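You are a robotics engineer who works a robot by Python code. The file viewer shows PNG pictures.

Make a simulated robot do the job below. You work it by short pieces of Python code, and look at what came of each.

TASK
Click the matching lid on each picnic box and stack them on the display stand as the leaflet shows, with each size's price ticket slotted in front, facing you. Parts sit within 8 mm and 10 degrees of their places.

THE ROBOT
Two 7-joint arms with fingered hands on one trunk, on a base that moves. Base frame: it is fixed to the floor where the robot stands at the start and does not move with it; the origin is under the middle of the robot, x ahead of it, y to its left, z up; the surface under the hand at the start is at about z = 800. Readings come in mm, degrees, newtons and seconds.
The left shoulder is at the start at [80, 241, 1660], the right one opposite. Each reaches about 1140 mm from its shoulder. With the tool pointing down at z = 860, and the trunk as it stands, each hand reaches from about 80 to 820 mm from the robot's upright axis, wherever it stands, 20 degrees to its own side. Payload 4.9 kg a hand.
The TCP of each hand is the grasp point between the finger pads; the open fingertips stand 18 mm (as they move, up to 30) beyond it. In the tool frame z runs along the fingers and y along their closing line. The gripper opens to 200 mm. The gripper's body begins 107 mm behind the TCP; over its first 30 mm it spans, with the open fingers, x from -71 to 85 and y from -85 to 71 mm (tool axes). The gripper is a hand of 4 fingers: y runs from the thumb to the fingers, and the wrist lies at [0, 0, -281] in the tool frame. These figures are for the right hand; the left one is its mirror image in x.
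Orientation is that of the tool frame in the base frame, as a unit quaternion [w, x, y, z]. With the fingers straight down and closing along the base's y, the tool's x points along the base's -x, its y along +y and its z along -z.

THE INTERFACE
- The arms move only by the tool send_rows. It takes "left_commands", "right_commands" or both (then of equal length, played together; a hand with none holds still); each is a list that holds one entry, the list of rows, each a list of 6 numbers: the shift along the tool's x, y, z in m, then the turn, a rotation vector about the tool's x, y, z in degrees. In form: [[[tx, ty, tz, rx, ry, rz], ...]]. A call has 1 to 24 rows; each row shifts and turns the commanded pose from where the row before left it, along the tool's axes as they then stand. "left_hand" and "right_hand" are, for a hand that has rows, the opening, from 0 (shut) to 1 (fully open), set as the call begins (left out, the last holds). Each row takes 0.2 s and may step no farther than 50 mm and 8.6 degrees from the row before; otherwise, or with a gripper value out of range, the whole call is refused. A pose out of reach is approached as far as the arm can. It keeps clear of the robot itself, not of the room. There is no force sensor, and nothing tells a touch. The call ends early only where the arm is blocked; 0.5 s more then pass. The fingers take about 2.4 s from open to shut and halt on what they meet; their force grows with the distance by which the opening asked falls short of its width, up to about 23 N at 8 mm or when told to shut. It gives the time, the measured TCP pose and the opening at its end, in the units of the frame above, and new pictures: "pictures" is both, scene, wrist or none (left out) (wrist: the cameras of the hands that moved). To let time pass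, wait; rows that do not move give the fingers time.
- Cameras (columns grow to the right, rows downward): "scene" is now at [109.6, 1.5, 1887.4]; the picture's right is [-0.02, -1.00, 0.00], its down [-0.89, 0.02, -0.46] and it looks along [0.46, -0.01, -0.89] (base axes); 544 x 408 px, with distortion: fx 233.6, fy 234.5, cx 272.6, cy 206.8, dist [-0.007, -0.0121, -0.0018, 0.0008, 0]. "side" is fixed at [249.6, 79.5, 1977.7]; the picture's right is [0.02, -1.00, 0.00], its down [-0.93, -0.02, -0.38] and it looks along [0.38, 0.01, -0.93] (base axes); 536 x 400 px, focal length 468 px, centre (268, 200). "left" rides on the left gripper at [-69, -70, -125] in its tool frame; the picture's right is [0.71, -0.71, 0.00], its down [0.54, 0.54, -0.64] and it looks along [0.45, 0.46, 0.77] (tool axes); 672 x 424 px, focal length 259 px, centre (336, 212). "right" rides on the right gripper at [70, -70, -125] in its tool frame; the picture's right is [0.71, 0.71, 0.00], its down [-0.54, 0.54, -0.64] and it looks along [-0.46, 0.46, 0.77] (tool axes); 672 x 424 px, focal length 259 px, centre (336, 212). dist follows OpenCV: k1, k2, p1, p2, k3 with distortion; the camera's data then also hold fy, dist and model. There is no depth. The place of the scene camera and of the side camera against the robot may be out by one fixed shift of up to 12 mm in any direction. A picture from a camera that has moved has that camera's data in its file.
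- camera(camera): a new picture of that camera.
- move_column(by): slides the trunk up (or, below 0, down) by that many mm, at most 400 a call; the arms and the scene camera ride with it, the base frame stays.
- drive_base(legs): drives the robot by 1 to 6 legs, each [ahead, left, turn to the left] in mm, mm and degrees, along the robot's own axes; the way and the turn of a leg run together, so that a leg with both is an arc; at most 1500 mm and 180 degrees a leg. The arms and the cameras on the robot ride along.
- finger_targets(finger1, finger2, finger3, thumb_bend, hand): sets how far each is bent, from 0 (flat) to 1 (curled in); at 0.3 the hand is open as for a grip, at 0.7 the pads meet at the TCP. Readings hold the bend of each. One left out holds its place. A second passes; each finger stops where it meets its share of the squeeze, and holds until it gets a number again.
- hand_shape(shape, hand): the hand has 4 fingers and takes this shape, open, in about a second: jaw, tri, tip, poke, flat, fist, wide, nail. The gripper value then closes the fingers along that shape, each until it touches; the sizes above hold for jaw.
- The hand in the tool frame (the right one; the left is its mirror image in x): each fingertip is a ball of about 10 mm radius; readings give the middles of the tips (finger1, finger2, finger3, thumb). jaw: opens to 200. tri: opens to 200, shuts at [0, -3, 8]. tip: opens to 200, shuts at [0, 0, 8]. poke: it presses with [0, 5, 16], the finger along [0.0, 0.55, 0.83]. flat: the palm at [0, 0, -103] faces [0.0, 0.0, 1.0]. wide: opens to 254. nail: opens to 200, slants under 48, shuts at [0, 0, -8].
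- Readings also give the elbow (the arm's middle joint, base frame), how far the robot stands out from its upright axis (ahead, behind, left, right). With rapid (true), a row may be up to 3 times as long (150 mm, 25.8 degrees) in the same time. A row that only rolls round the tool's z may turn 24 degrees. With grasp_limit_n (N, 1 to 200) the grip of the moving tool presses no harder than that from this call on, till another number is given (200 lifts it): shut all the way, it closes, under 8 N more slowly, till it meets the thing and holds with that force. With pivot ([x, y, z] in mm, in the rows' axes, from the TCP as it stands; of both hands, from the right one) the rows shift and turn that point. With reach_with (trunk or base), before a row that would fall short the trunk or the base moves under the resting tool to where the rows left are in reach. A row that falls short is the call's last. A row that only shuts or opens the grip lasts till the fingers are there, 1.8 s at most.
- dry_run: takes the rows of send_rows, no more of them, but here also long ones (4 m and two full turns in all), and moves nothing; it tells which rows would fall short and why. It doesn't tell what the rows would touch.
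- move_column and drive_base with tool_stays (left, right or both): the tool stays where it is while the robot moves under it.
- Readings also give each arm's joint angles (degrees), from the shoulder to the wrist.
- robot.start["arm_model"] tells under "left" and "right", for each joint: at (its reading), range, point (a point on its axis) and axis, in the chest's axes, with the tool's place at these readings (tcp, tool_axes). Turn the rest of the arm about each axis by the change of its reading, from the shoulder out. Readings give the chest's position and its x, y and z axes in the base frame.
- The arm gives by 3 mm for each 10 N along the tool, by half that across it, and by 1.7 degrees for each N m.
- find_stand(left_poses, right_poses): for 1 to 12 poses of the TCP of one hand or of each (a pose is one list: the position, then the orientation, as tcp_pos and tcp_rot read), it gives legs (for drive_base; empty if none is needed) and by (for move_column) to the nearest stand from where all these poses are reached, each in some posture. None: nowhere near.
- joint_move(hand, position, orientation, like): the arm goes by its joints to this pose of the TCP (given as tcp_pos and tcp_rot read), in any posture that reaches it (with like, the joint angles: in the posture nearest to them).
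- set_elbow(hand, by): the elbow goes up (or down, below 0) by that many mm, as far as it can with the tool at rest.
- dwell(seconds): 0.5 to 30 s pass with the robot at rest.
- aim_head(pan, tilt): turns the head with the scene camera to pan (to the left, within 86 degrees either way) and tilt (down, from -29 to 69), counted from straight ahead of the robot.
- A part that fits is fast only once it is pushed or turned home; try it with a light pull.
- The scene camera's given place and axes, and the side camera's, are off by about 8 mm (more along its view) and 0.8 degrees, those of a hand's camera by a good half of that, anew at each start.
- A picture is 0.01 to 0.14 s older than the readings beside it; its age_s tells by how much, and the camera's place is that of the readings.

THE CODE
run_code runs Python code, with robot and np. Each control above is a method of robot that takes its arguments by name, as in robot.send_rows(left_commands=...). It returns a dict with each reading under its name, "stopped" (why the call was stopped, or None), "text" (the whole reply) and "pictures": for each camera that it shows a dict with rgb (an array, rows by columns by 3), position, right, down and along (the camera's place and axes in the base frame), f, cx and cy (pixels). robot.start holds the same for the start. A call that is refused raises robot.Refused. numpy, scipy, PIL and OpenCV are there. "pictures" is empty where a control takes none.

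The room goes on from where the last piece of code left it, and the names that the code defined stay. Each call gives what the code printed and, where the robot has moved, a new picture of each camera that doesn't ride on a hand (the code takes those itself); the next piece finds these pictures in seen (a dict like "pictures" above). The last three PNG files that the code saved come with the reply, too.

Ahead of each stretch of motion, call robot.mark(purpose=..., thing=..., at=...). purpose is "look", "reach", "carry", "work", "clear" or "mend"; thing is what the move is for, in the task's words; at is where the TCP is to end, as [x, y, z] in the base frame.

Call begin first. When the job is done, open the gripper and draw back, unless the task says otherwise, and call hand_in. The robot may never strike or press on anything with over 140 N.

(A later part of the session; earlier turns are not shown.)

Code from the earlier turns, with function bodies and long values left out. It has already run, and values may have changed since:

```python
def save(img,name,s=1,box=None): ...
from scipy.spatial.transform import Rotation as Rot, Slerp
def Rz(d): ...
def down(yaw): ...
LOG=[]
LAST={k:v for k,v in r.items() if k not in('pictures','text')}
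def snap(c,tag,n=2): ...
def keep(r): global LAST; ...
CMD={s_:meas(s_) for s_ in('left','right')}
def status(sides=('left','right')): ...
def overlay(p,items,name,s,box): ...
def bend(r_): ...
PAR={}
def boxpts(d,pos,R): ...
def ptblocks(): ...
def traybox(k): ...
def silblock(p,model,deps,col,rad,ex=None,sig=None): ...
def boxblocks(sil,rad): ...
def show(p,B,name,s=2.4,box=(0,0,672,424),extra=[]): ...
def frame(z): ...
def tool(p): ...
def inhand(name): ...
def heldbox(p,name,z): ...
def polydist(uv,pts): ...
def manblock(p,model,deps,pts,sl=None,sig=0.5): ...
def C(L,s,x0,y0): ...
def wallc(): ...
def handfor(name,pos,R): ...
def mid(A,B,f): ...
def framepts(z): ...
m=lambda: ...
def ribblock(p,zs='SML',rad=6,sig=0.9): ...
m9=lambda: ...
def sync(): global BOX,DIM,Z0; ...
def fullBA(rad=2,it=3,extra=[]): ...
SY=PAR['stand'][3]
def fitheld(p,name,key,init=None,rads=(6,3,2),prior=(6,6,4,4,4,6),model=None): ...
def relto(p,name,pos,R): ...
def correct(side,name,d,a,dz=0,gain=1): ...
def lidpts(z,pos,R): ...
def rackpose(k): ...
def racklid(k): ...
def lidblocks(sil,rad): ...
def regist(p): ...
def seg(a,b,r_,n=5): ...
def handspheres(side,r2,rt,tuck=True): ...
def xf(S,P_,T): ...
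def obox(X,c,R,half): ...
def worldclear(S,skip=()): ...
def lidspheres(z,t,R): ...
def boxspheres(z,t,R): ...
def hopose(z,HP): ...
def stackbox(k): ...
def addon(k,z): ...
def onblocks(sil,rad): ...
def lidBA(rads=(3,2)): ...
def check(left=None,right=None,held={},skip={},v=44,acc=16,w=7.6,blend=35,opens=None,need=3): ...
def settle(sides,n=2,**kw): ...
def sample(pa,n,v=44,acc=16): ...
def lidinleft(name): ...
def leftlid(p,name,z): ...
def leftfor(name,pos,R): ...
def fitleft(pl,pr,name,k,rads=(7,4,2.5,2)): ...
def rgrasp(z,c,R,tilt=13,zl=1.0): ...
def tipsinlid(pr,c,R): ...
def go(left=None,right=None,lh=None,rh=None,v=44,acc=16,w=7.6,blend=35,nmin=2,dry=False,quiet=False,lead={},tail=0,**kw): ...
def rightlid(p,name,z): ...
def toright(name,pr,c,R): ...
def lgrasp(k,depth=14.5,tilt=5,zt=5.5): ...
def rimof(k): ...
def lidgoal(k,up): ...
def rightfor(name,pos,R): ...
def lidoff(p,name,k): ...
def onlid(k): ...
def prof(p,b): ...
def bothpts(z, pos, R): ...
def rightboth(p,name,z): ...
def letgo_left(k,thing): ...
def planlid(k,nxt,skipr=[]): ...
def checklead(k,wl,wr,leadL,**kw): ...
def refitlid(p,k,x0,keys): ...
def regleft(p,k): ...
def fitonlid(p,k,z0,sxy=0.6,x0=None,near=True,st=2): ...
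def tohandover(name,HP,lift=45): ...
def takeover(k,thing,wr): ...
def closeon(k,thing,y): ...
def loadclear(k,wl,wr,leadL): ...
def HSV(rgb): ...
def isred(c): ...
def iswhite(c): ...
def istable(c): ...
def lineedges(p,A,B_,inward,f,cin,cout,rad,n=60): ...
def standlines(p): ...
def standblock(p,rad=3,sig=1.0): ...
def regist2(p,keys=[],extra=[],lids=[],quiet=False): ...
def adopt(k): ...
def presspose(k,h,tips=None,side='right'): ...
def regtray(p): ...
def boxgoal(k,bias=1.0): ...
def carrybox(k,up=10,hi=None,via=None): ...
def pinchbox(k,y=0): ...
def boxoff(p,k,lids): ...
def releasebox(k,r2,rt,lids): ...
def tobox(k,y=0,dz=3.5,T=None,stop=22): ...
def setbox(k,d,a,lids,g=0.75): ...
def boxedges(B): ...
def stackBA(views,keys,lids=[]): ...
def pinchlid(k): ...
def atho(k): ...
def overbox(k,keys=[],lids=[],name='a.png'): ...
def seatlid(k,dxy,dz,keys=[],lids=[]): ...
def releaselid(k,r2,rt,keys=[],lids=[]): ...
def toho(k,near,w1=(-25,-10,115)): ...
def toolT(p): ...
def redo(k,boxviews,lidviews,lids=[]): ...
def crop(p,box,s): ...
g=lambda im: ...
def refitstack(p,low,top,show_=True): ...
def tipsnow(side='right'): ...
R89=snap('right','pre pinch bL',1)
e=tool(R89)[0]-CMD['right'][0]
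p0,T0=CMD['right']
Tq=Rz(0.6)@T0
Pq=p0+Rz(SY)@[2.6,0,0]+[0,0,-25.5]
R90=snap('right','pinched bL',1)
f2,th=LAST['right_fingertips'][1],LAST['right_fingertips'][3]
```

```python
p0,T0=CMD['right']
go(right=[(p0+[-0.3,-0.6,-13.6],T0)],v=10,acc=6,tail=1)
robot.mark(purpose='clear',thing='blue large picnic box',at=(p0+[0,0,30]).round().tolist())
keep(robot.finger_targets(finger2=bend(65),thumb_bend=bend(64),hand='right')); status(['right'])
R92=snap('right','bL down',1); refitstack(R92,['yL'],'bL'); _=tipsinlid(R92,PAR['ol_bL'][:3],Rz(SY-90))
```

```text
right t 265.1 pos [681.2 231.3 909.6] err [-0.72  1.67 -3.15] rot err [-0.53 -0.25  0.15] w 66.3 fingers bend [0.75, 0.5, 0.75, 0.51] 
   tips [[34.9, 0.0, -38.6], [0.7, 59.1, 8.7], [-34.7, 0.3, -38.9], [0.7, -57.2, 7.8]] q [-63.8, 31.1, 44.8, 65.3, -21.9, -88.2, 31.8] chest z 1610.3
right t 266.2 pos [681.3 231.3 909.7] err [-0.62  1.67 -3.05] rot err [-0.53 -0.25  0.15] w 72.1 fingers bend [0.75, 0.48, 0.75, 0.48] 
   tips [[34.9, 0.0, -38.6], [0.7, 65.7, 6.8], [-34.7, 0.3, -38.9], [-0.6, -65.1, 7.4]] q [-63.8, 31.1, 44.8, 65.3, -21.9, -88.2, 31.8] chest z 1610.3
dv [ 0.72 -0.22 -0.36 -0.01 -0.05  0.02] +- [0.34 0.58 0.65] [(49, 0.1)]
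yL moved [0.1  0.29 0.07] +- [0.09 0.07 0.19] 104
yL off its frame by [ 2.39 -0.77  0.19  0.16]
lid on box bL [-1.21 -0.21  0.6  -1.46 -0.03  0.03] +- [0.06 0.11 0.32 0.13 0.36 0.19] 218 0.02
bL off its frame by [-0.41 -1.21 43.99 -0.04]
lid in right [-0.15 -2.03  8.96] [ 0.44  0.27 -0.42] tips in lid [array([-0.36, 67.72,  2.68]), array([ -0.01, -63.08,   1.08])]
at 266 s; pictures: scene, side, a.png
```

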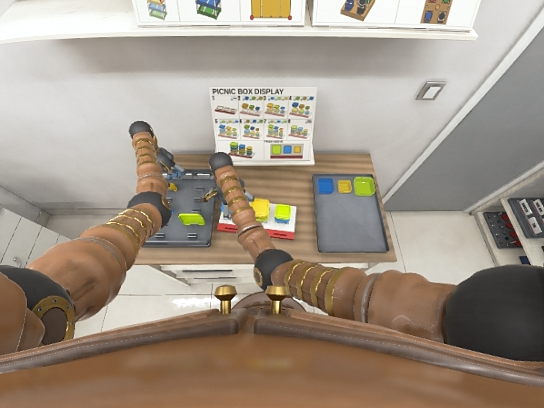

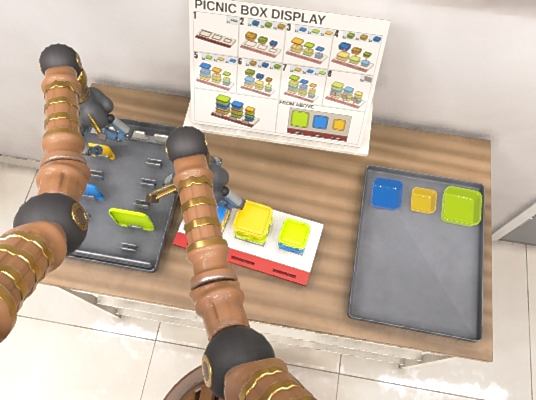

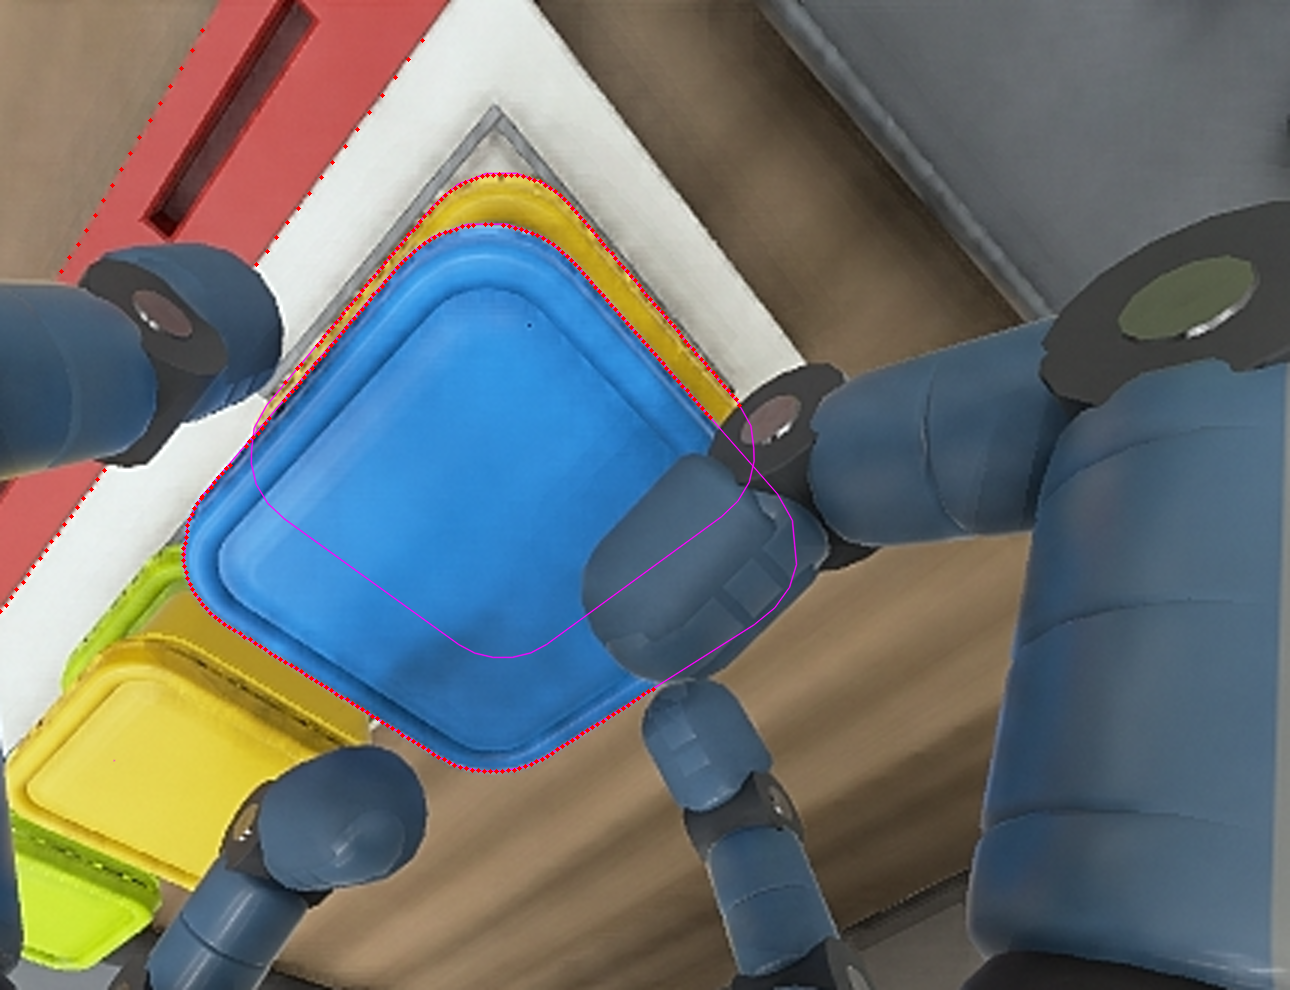

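```python
p0,T0=CMD['right']; c,yaw=rimof('yM'); tp=[(0,29,8.5),(0,-28,6.5)]
Pm,Tm=presspose('yM',-8,tp); off=np.array([-1.0,-0.6,0])
wr=[(p0+[0,0,34],T0),(c+[-1,-0.6,52],Tm)]
ok=check(right=wr,skip={'right':['L']},blend=12)
if ok:
    robot.mark(purpose='work',thing='yellow middle lid (press home)',at=(c+[0,0,12]).round().tolist())
    go(right=wr,blend=12,lead={'right':[(p0+[0,0,9],T0)]})
    keep(robot.finger_targets(finger2=bend(28),thumb_bend=bend(30),hand='right')); status(['right'])
    go(right=[(Pm+off,Tm)],v=8,acc=5,tail=1)
    R93=snap('right','over lid yM',1); refitstack(R93,['gM'],'yM'); _=tipsinlid(R93,rimof('yM')[0],Rz(SY-90)); e=tool(R93)[0]-CMD['right'][0]; print('tool-cmd',e)
```

```text
6 rows {'right': (35.3, 'stackM', 5.5), 'hands': (149.6, '((92), (57))', 1)}
right t 268.1 pos [642.4 118.7 944.6] err [-0.29  1.93 -0.66] rot err [-0.3  -0.16  0.18] w 71.9 fingers bend [0.75, 0.48, 0.75, 0.48] 
   tips [[34.9, 0.0, -38.6], [0.7, 65.7, 6.8], [-34.7, 0.3, -38.9], [-0.6, -65.1, 7.4]] q [-67.6, 18.2, 48.4, 87.9, -15.0, -97.9, 25.3] chest z 1610.5
right t 269.4 pos [642.1 116.  944.8] err [-0.59 -0.77 -0.46] rot err [-0.44  0.03  0.18] w 50.3 fingers bend [0.75, 0.58, 0.75, 0.62] 
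   tips [[34.9, 0.0, -38.6], [0.0, 39.5, 10.0], [-34.7, 0.3, -38.9], [-0.2, -29.8, 8.1]] q [-67.5, 18.3, 48.3, 87.9, -15.0, -98.0, 25.2] chest z 1610.5
right t 270.7 pos [642.5 117.1 921.6] err [ 0.54  0.11 -1.14] rot err [-0.44  0.03  0.18] w 47.0 fingers bend [0.75, 0.62, 0.75, 0.62] 
   tips [[34.9, 0.0, -38.6], [0.4, 30.1, 8.1], [-34.7, 0.3, -38.9], [-0.3, -27.2, 7.1]] q [-67.1, 17.9, 48.2, 85.0, -14.7, -95.0, 25.7] chest z 1610.5
dv [ 0.53 -0.16 -0.16 -0.01 -0.04  0.02] +- [0.34 0.58 0.54] [(54, 0.08)]
gM moved [ 1.36 -0.31 -0.29] +- [0.09 0.09 0.23] 97
gM off its frame by [-2.33  0.54 -0.3   0.6 ]
lid on box yM [ 0.81  0.51  0.35  0.29 -0.34 -0.08] +- [1.13 0.69 1.69 1.17 1.79 1.54] 52 0.02
yM off its frame by [-1.48  1.11 40.03  0.39]
lid in right [ 0.94 -0.95 27.35] [2.17 0.35 0.31] tips in lid [array([ 0.25, 30.3 , 20.41]), array([  1.26, -26.99,  19.25])]
tool-cmd [ 2.24  0.18 -2.11]
at 271 s; pictures: scene, side, a.png
```

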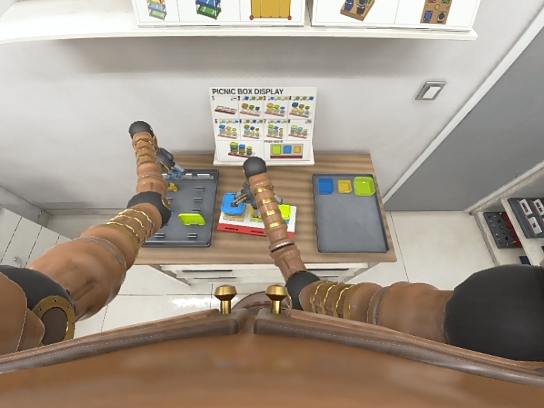

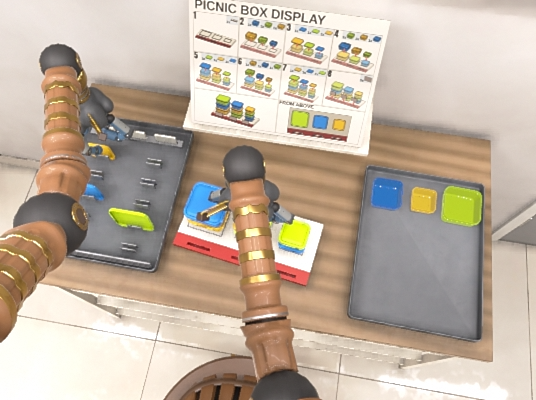

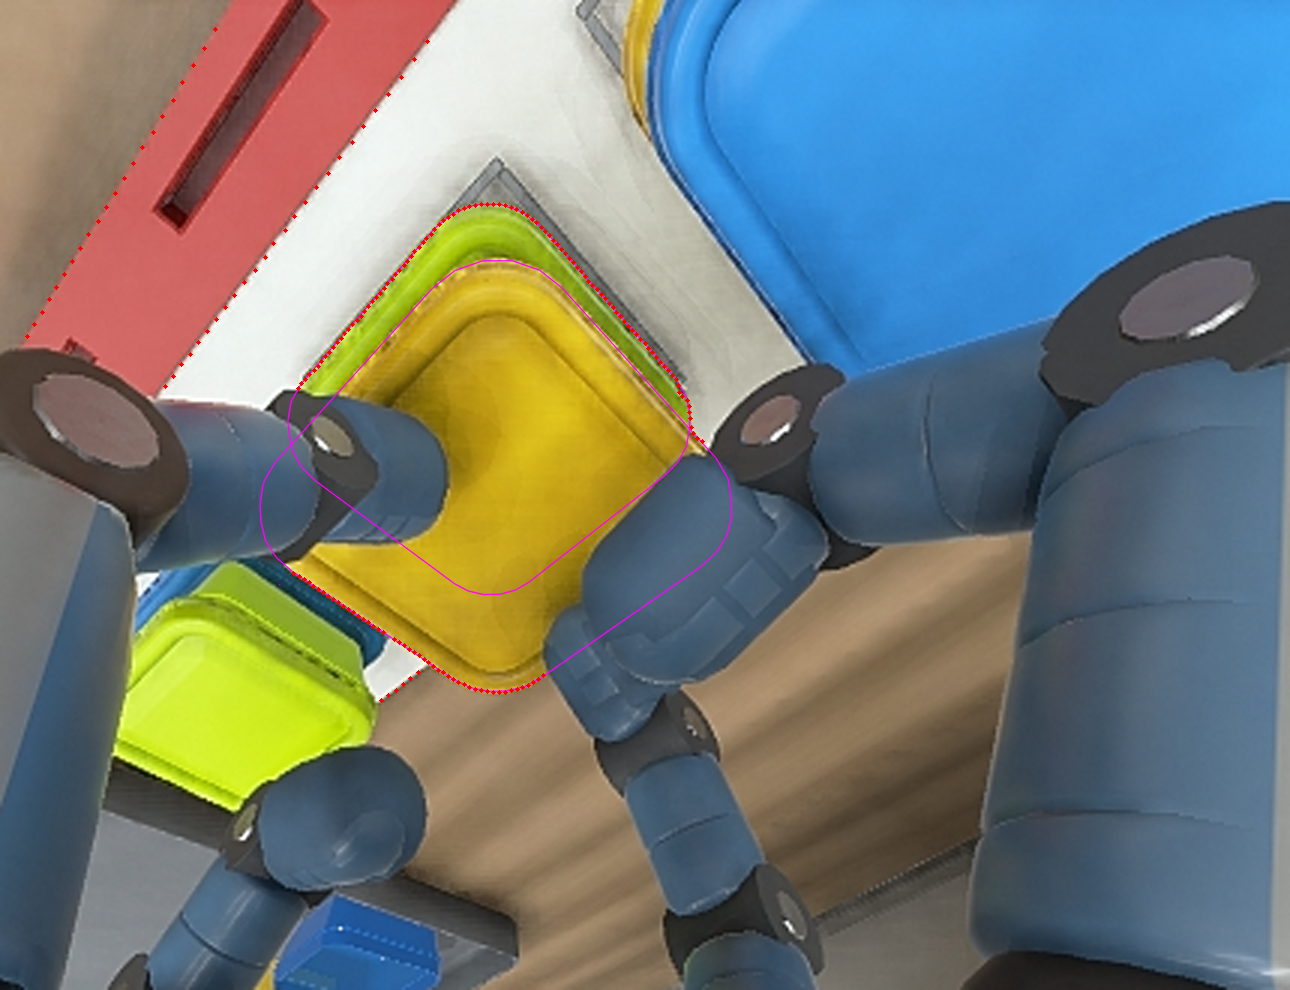

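```python
off=np.array([-1.8,-0.2,0])
Pa,Ta=presspose('yM',0); Pb,Tb=presspose('yM',13.0)
go(right=[(Pa+off+[0,0,1],Ta),(Pb+off,Tb)],v=8,acc=5,blend=2,tail=1)
R94=snap('right','pressing yM',1); B=regist2(R94,[],lids=['bL']); b=fitonlid(R94,'yM',0,sxy=2,near=True); print('tool-cmd',tool(R94)[0]-CMD['right'][0])
show(R94,B+[b],'a.png',2)
```

```text
right t 272.2 pos [641.7 119.8 907.7] err [0.52 1.66 5.87] rot err [-0.27 -0.6   0.31] w 40.0 fingers bend [0.75, 0.68, 0.75, 0.61] 
   tips [[34.9, 0.0, -38.6], [-0.2, 19.6, 2.4], [-34.7, 0.3, -38.9], [0.3, -20.6, -1.3]] q [-66.3, 18.3, 47.9, 82.5, -14.4, -93.2, 25.4] chest z 1612.1
dv [ 0.6   1.4   0.53  0.08 -0.06  0.04] +- [0.18 0.18 0.23] [(61, 0.2), (88, 0.12)]
lid on box yM [ 1.09 -1.67 -2.11  0.71  3.17 -1.26] +- [0.36 0.55 1.32 0.43 1.23 0.46] 70 0.21
tool-cmd [3.97 5.03 5.14]
at 273 s; pictures: scene, side, a.png
```

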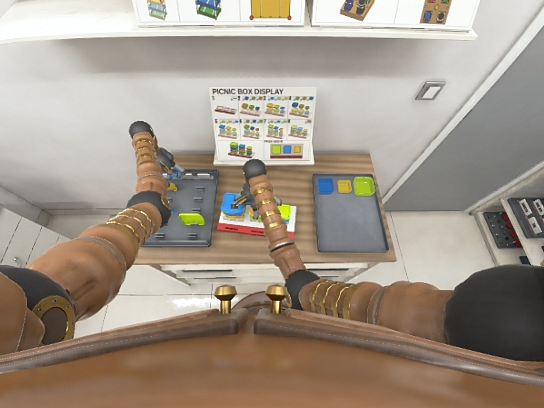

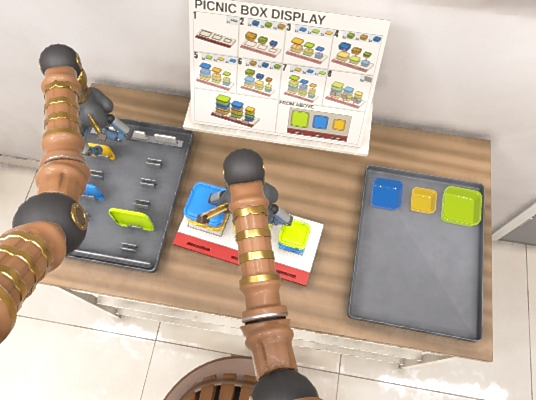

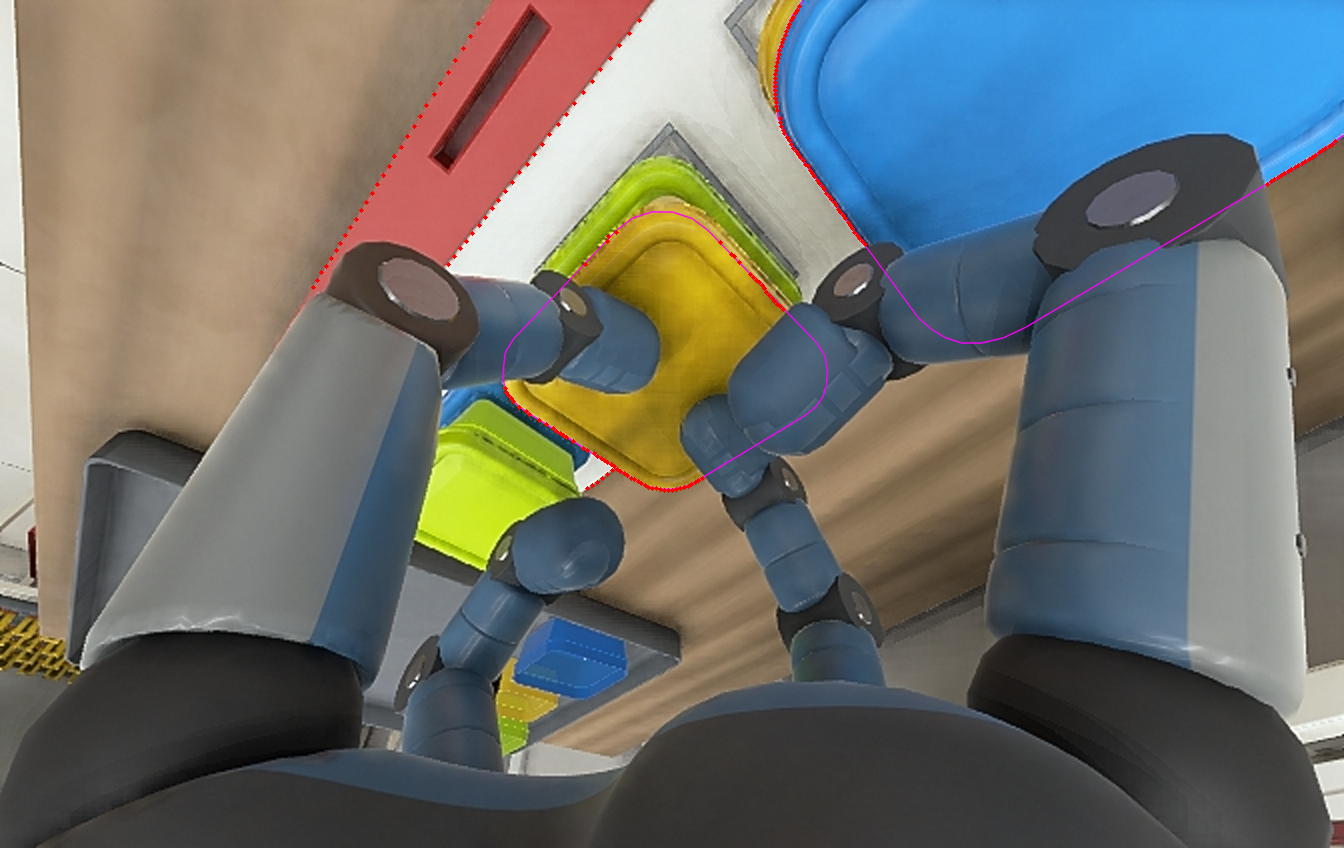

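```python
go(right=[(Pb+off-[0,0,4.5],Tb)],nmin=1)
for i in (70,71,72,107,110): 
    r=LOG[i]['r']; print(i,LOG[i]['tag'],r['right_tcp_pos'],r['right_fingertips'][1],r['right_fingertips'][3])
```

```text
right t 276.9 pos [643.6 119.5 903. ] err [2.42 1.36 5.67] rot err [-0.34 -0.51  0.3 ] w 38.0 fingers bend [0.75, 0.71, 0.75, 0.61] 
   tips [[34.9, 0.0, -38.6], [0.2, 17.4, -1.5], [-34.7, 0.3, -38.9], [-0.3, -20.6, -3.7]] q [-66.1, 18.3, 47.9, 82.0, -14.3, -92.7, 25.3] chest z 1611.1
70 pressing [613.4, 12.7, 866.6] [-0.4, 24.0, 7.1] [-0.4, -21.7, 1.2]
71 pressing [613.4, 12.7, 866.6] [-0.4, 24.0, 7.1] [-0.4, -21.7, 1.2]
72 pressing [613.4, 12.7, 866.6] [-0.4, 24.0, 7.1] [-0.4, -21.7, 1.2]
107 pressing yL [683.6, 234.6, 873.9] [2.2, 28.6, 3.1] [0.1, -25.0, -1.7]
110 pressing gM [641.2, 120.8, 870.6] [1.4, 31.1, 6.6] [0.1, -26.8, -1.0]
at 277 s; pictures: scene, side
```

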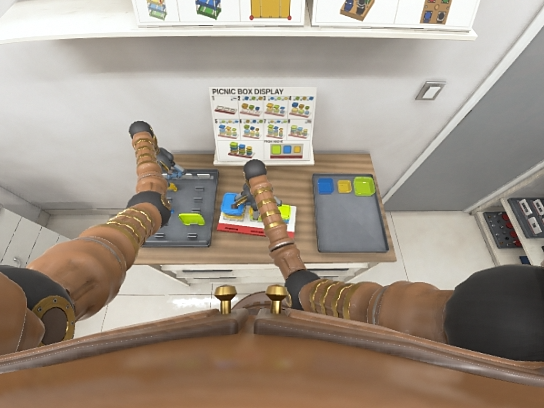

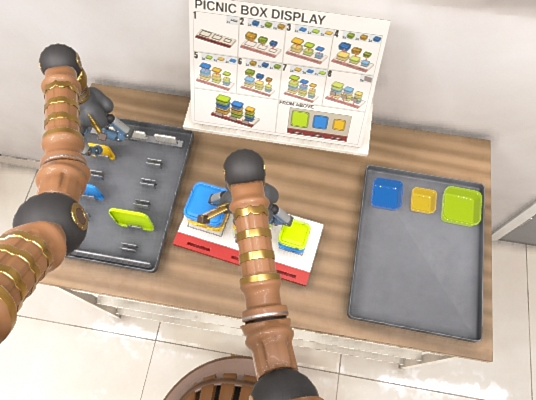

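```python
p0,T0=CMD['right']; c,yaw=rimof('gS'); tp=[(0,30,8),(0,-22,2)]
Pm,Tm=presspose('gS',-9,tp); off=np.array([-1.5,-0.4,0])
ld=[(p0+[0.6,0.5,7],T0),(p0+[1.2,1.0,16],T0),(p0+[1.2,1.0,26],T0)]
wr=[(p0+[0,0,42],T0),(Pm+off+[0,0,20],Tm),(Pm+off,Tm)]
robot.mark(purpose='work',thing='green small lid (press home)',at=(c+[0,0,12]).round().tolist())
go(right=wr,blend=8,acc=12,lead={'right':ld},tail=1)
R95=snap('right','over lid gS',1); refitstack(R95,['bS'],'gS'); _=tipsinlid(R95,rimof('gS')[0],Rz(SY-90)); e=tool(R95)[0]-CMD['right'][0]; print('tool-cmd',e)
b=fitonlid(R95,'yM',0,sxy=3)
```

```text
right t 280.4 pos [605.   13.9 911. ] err [ 0.44 -0.5  -2.13] rot err [-0.29 -0.18  0.25] w 43.9 fingers bend [0.75, 0.62, 0.75, 0.63] 
   tips [[34.9, 0.0, -38.6], [0.2, 28.5, 7.6], [-34.7, 0.3, -38.9], [-0.1, -23.1, 2.7]] q [-69.1, 3.5, 49.9, 97.1, -6.0, -93.1, 25.6] chest z 1610.5
dv [ 0.88 -0.33 -0.23 -0.02 -0.06  0.03] +- [0.31 0.44 0.59] [(49, 0.1)]
bS moved [-0.85  1.57 -0.25] +- [0.11 0.14 0.33] 59
bS off its frame by [-2.63  3.2   0.06  0.15]
lid on box gS [-0.32  1.08  0.5   0.12 -0.46 -0.46] +- [0.63 0.53 1.19 0.47 1.4  0.97] 80 0.02
gS off its frame by [-3.52  2.86 36.51  0.28]
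lid in right [ 1.63 -0.79 25.7 ] [6.89 0.19 0.43] tips in lid [array([ 1.16, 26.91, 21.48]), array([  1.84, -24.9 ,  20.16])]
tool-cmd [ 2.89 -0.66 -1.9 ]
lid on box yM [ 0.35 -1.23  0.69  0.81  0.01 -0.41] +- [0.39 0.15 0.92 0.38 1.53 0.85] 89 0.24
at 280 s; pictures: scene, side, a.png
```

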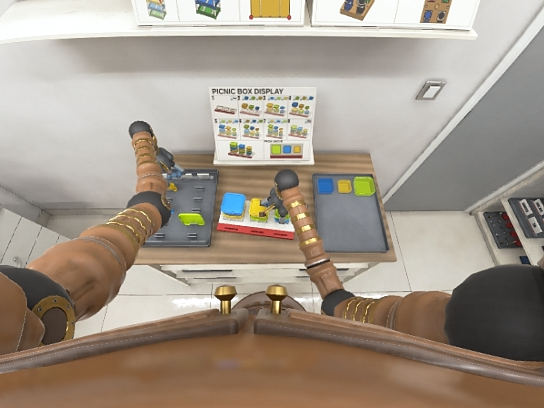

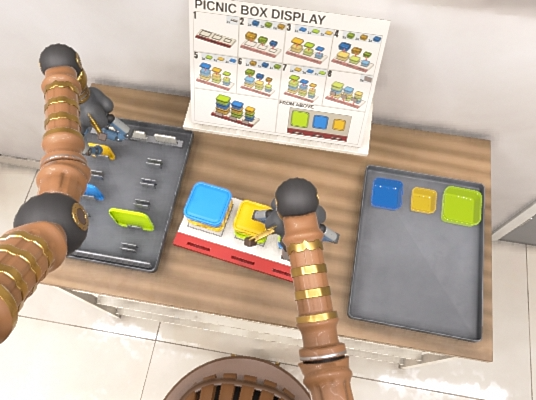

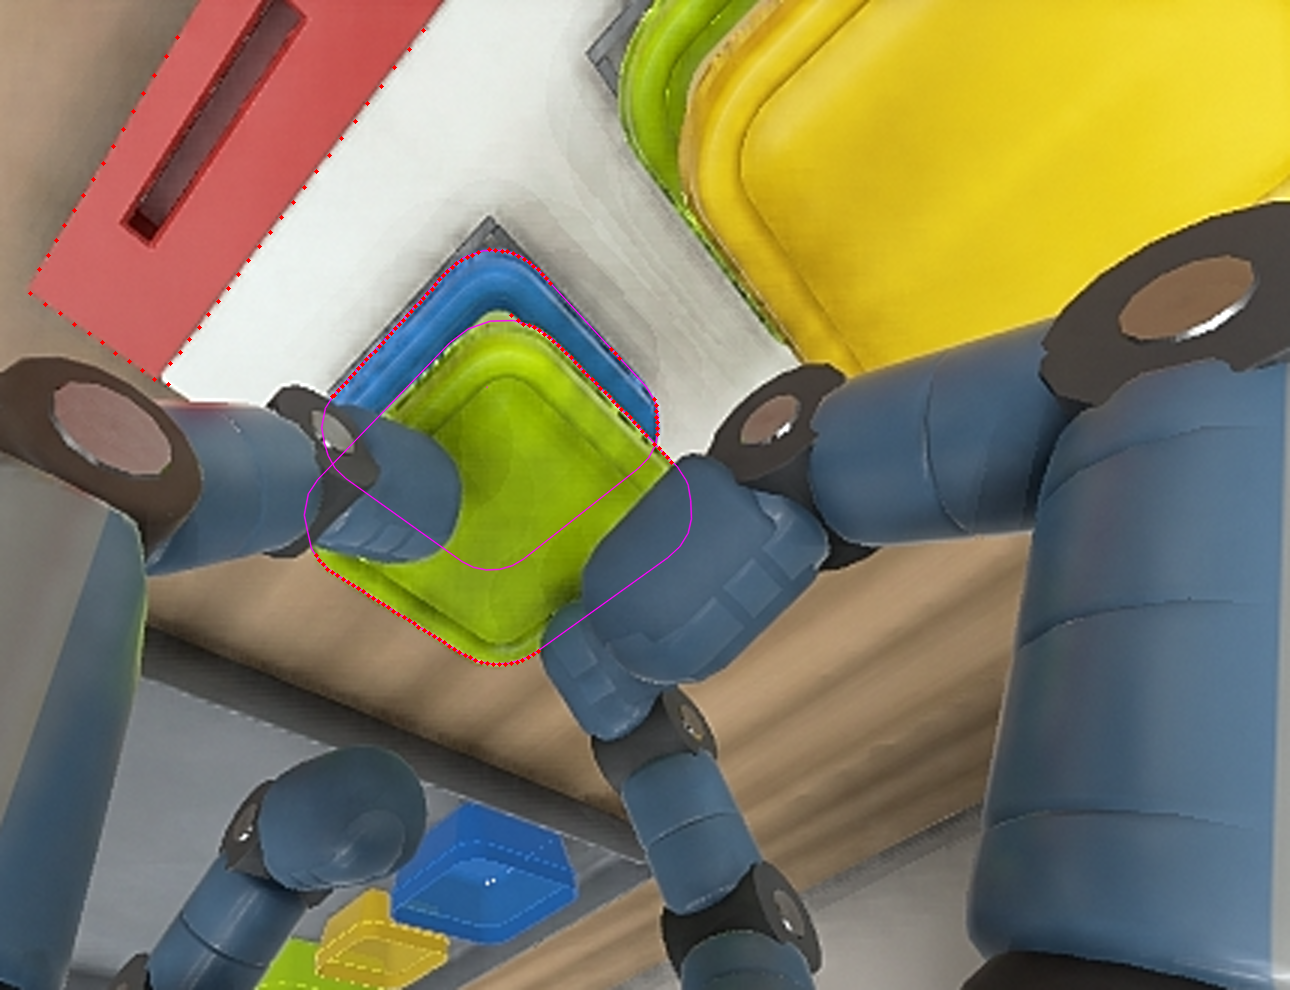

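```python
off=np.array([-2.6,0.4,0])
Pa,Ta=presspose('gS',0); Pb,Tb=presspose('gS',12.5)
go(right=[(Pa+off+[0,0,1],Ta),(Pb+off,Tb)],v=8,acc=5,blend=2,tail=1)
R96=snap('right','pressing gS',1); B=regist2(R96,[]); b=fitonlid(R96,'gS',0,sxy=2,near=False); print('tool-cmd',tool(R96)[0]-CMD['right'][0])
show(R96,B+[b],'a.png',2)
```

```text
right t 281.9 pos [609.2  14.1 899.8] err [ 4.74 -1.78  7.8 ] rot err [-0.74 -1.52  0.04] w 39.9 fingers bend [0.75, 0.67, 0.75, 0.6] 
   tips [[34.9, 0.0, -38.6], [0.9, 23.2, 2.7], [-34.7, 0.3, -38.9], [-0.1, -23.5, -3.0]] q [-68.6, 4.1, 49.6, 95.0, -6.5, -91.2, 25.5] chest z 1610.2
dv [ 0.75 -0.11 -0.14 -0.   -0.05  0.02] +- [0.3  0.45 0.57] [(46, 0.08)]
lid on box gS [-2.18  0.05 -3.54  0.19 -0.19 -0.07] +- [0.36 0.5  1.11 0.45 1.22 0.81] 94 0.2
tool-cmd [ 3.99 -1.53  6.47]
at 283 s; pictures: scene, side, a.png
```

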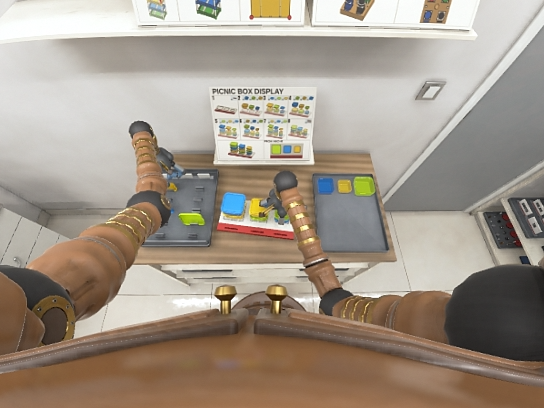

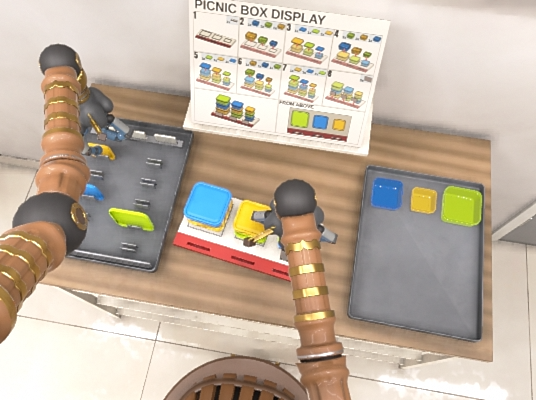

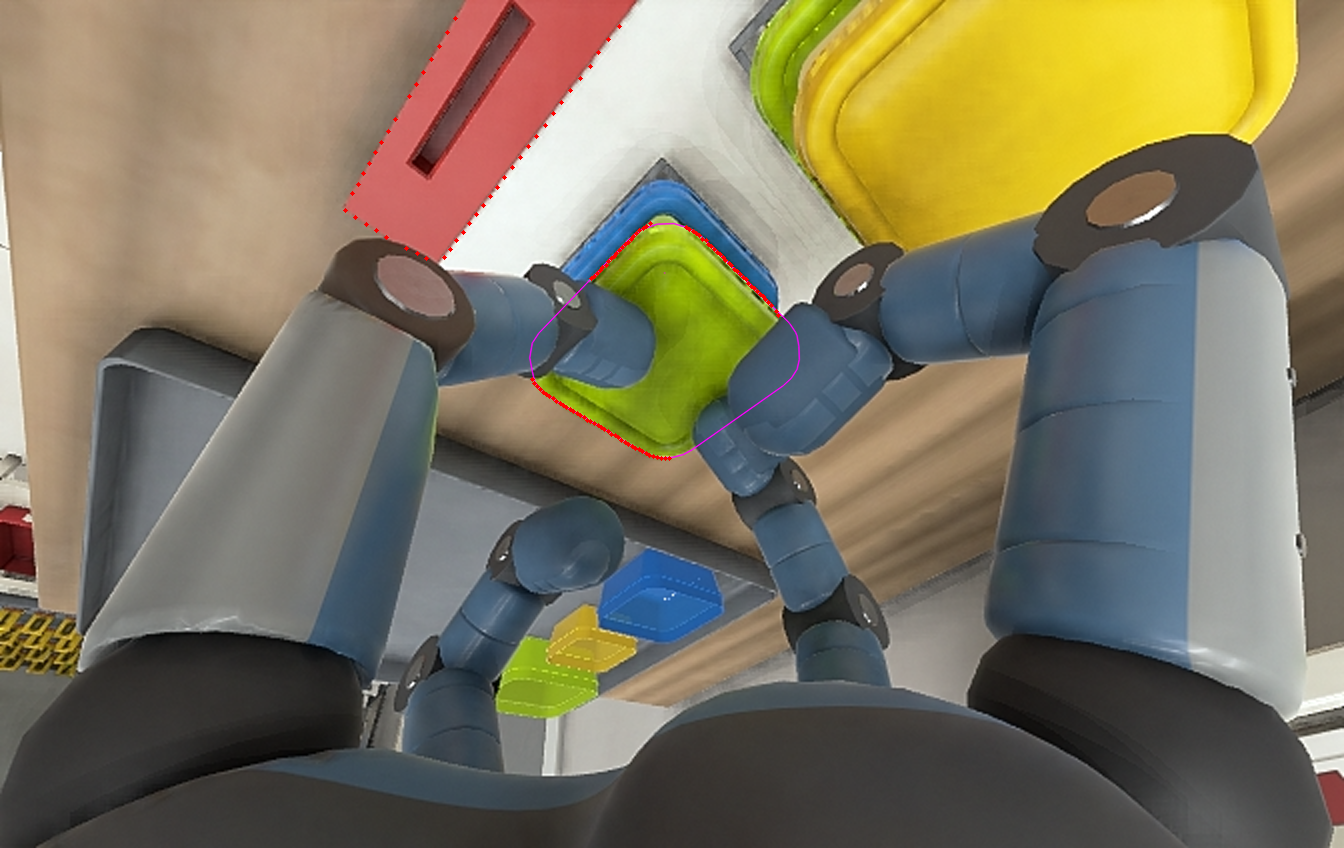

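```python
p0,T0=CMD['right']; adopt('yM'); c,yaw=rimof('yM')
ld=[(p0+[2.5,-1.2,4],T0),(p0+[5.5,-2.8,9],T0),(p0+[6,-3,17],T0),(p0+[6,-3,28],T0)]
wr=[(p0+[8,0,48],T0),(c+[-1.5,-0.3,42],down(yaw))]
robot.mark(purpose='work',thing='yellow middle lid (light pull)',at=(c+[0,0,12]).round().tolist())
go(right=wr,blend=8,acc=12,lead={'right':ld})
keep(robot.finger_targets(finger2=bend(57),thumb_bend=bend(68),hand='right')); status(['right'])
R97=snap('right','pre pull yM',1); refitstack(R97,['gM','bS'],'yM'); b=fitonlid(R97,'gS',0,sxy=3); _=tipsinlid(R97,PAR['ol_yM'][:3],Rz(SY-90)); e=tool(R97)[0]-CMD['right'][0]; print('tool-cmd',e)
```

```text
yM off its frame by [-1.13 -0.12 40.03  1.21]
right t 285.5 pos [642.8 119.2 935.2] err [-0.55  2.85 -0.06] rot err [-0.18 -0.14  0.23] w 42.3 fingers bend [0.75, 0.62, 0.75, 0.63] 
   tips [[34.9, 0.0, -38.6], [0.2, 29.6, 8.9], [-34.7, 0.3, -38.9], [0.2, -21.8, 1.7]] q [-67.0, 19.8, 49.8, 85.3, -15.4, -97.7, 22.7] chest z 1611.9
right t 286.8 pos [642.8 118.9 935.2] err [-0.55  2.55 -0.06] rot err [-0.25 -0.05  0.23] w 74.6 fingers bend [0.75, 0.52, 0.75, 0.46] 
   tips [[34.9, 0.0, -38.6], [-0.4, 56.0, 8.4], [-34.7, 0.3, -38.9], [-0.3, -68.5, 7.5]] q [-66.9, 19.9, 49.8, 85.2, -15.4, -97.8, 22.7] chest z 1611.9
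dv [ 0.37 -0.08 -0.51  0.01 -0.03  0.01] +- [0.35 0.49 0.51] [(66, 0.22)]
gM moved [ 0.01 -0.52 -0.1 ] +- [0.1  0.1  0.25] 97
gM off its frame by [-2.32  0.02 -0.3   0.5 ]
bS moved [ 3.59 -3.87 -0.55] +- [0.18 0.23 0.47] 58
bS off its frame by [ 0.96 -0.67  0.06 -0.4 ]
lid on box yM [ 0.05  0.97  0.36 -0.24  0.   -0.46] +- [0.39 0.39 0.94 0.88 1.08 1.16] 64 0.19
yM off its frame by [-1.08  0.84 40.03  0.97]
lid on box gS [ 5.06 -1.94 -0.74 -2.55  0.35 -0.22] +- [0.15 0.68 0.68 0.63 0.67 0.56] 86 0.1
lid in right [-0.75 -0.36 41.01] [0.06 0.23 1.4 ] tips in lid [array([-1.85, 56.3 , 32.66]), array([  1.08, -68.17,  33.44])]
tool-cmd [ 2.1   2.05 -0.63]
at 287 s; pictures: scene, side, a.png
```

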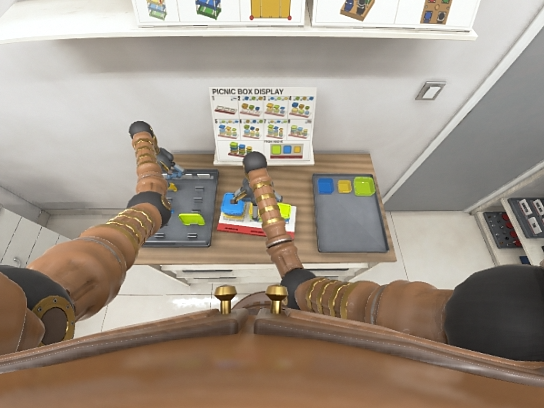

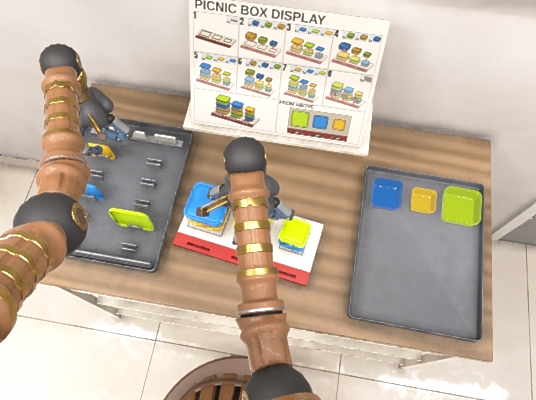

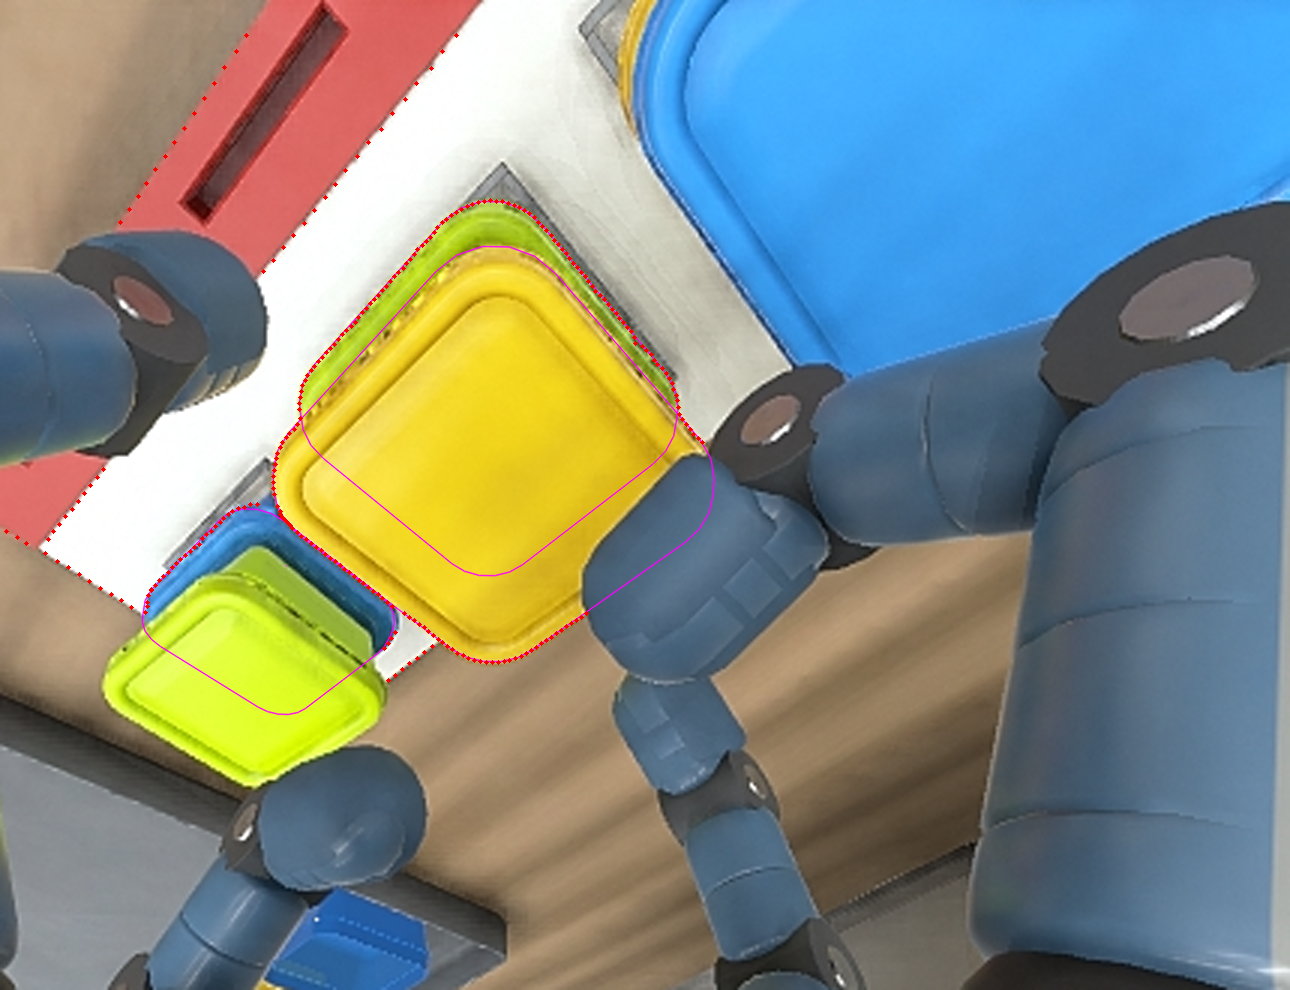

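```python
adopt('gS')
p0,T0=CMD['right']; Tq=Rz(1.0)@T0; Pq=p0+Rz(SY)@[0.3,-0.5,0]+[0,0,-29.0]
go(right=[(Pq,Tq)],v=14,acc=8)
keep(robot.finger_targets(finger2=bend(43.5),thumb_bend=bend(49),hand='right')); status(['right'])
R98=snap('right','pinched yM',1)
B=regist2(R98,[],lids=['bL']); b=fitonlid(R98,'yM',0,sxy=2,near=False); _=tipsinlid(R98,PAR['ol_yM'][:3],Rz(SY-90))
f2,th=LAST['right_fingertips'][1],LAST['right_fingertips'][3]; print((f2[1]-th[1])/2)
if abs((f2[1]-th[1])/2-50.2)<1.3:
    go(right=[(Pq+[0,0,15],Tq)],v=12,acc=7)
    R99=snap('right','pull yM',1)
    B=regist2(R99,[],lids=['bL']); b=fitonlid(R99,'yM',14,sxy=2.5,near=False); _=tipsinlid(R99,PAR['ol_yM'][:3],Rz(SY-90))
    x=PAR['ol_yM']; Rl=Rot.from_rotvec(np.radians([x[4],x[5],0])).as_matrix()@Rz(x[3]-90); toright('r_yM',R99,x[:3],Rl)
    overlay(R99,[('hull',stackbox('yM')),('hull',rightboth(R99,'r_yM','M'))],'a.png',5,(200,50,450,290)); save(R99['rgb'],'b.png',5,(200,50,450,290))
```

```text
gS off its frame by [ 1.55  0.92 36.51 -2.27]
right t 287.9 pos [643.8 118.  905.5] err [ 0.31  2.22 -0.76] rot err [-0.3   0.2   0.12] w 76.3 fingers bend [0.75, 0.51, 0.75, 0.46] 
   tips [[34.9, 0.0, -38.6], [-0.3, 57.2, 8.4], [-34.7, 0.3, -38.9], [-0.4, -69.3, 7.4]] q [-65.7, 19.8, 49.3, 81.0, -15.3, -94.0, 22.2] chest z 1611.9
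right t 289.1 pos [643.8 117.8 905.7] err [ 0.31  2.02 -0.56] rot err [-0.39  0.13  0.05] w 61.3 fingers bend [0.75, 0.53, 0.75, 0.54] 
   tips [[34.9, 0.0, -38.6], [1.4, 51.5, 9.0], [-34.7, 0.3, -38.9], [-1.1, -49.9, 7.9]] q [-65.7, 19.8, 49.3, 81.1, -15.2, -94.0, 22.2] chest z 1611.9
dv [ 1.53  0.2   0.41 -0.02 -0.11  0.05] +- [0.2  0.19 0.23] [(49, 0.3), (70, 0.06)]
lid on box yM [ 2.32 -0.55 -0.31  1.3   2.33 -0.53] +- [0.53 0.33 0.71 0.57 0.77 0.73] 84 0.21
lid in right [-2.28 -0.49 13.77] [0.06 0.33 2.31] tips in lid [array([-5.8, 51.8,  4.8]), array([  0.78, -49.42,   5.82])]
50.7
right t 290.2 pos [643.8 117.5 920.1] err [ 0.31  1.72 -1.16] rot err [-0.32  0.04 -0.04] w 59.3 fingers bend [0.75, 0.53, 0.75, 0.54] 
   tips [[34.9, 0.0, -38.6], [0.9, 52.3, 9.6], [-34.7, 0.3, -38.9], [-0.2, -47.8, 6.9]] q [-65.9, 19.8, 49.1, 82.9, -15.2, -95.9, 22.1] chest z 1611.9
dv [ 1.14  0.12  0.38 -0.   -0.1   0.07] +- [0.32 0.46 0.24] [(52, 0.26), (23, 0.71)]
lid on box yM [ 1.6  -1.1  14.03  1.11  1.04  0.43] +- [0.39 1.06 0.85 0.92 1.09 1.23] 84 0.21
lid in right [-0.53 -0.53 13.04] [0.01 0.29 2.27] tips in lid [array([-3.54, 52.74,  3.44]), array([  1.51, -47.24,   6.13])]
at 290 s; pictures: scene, side, a.png, b.png
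```

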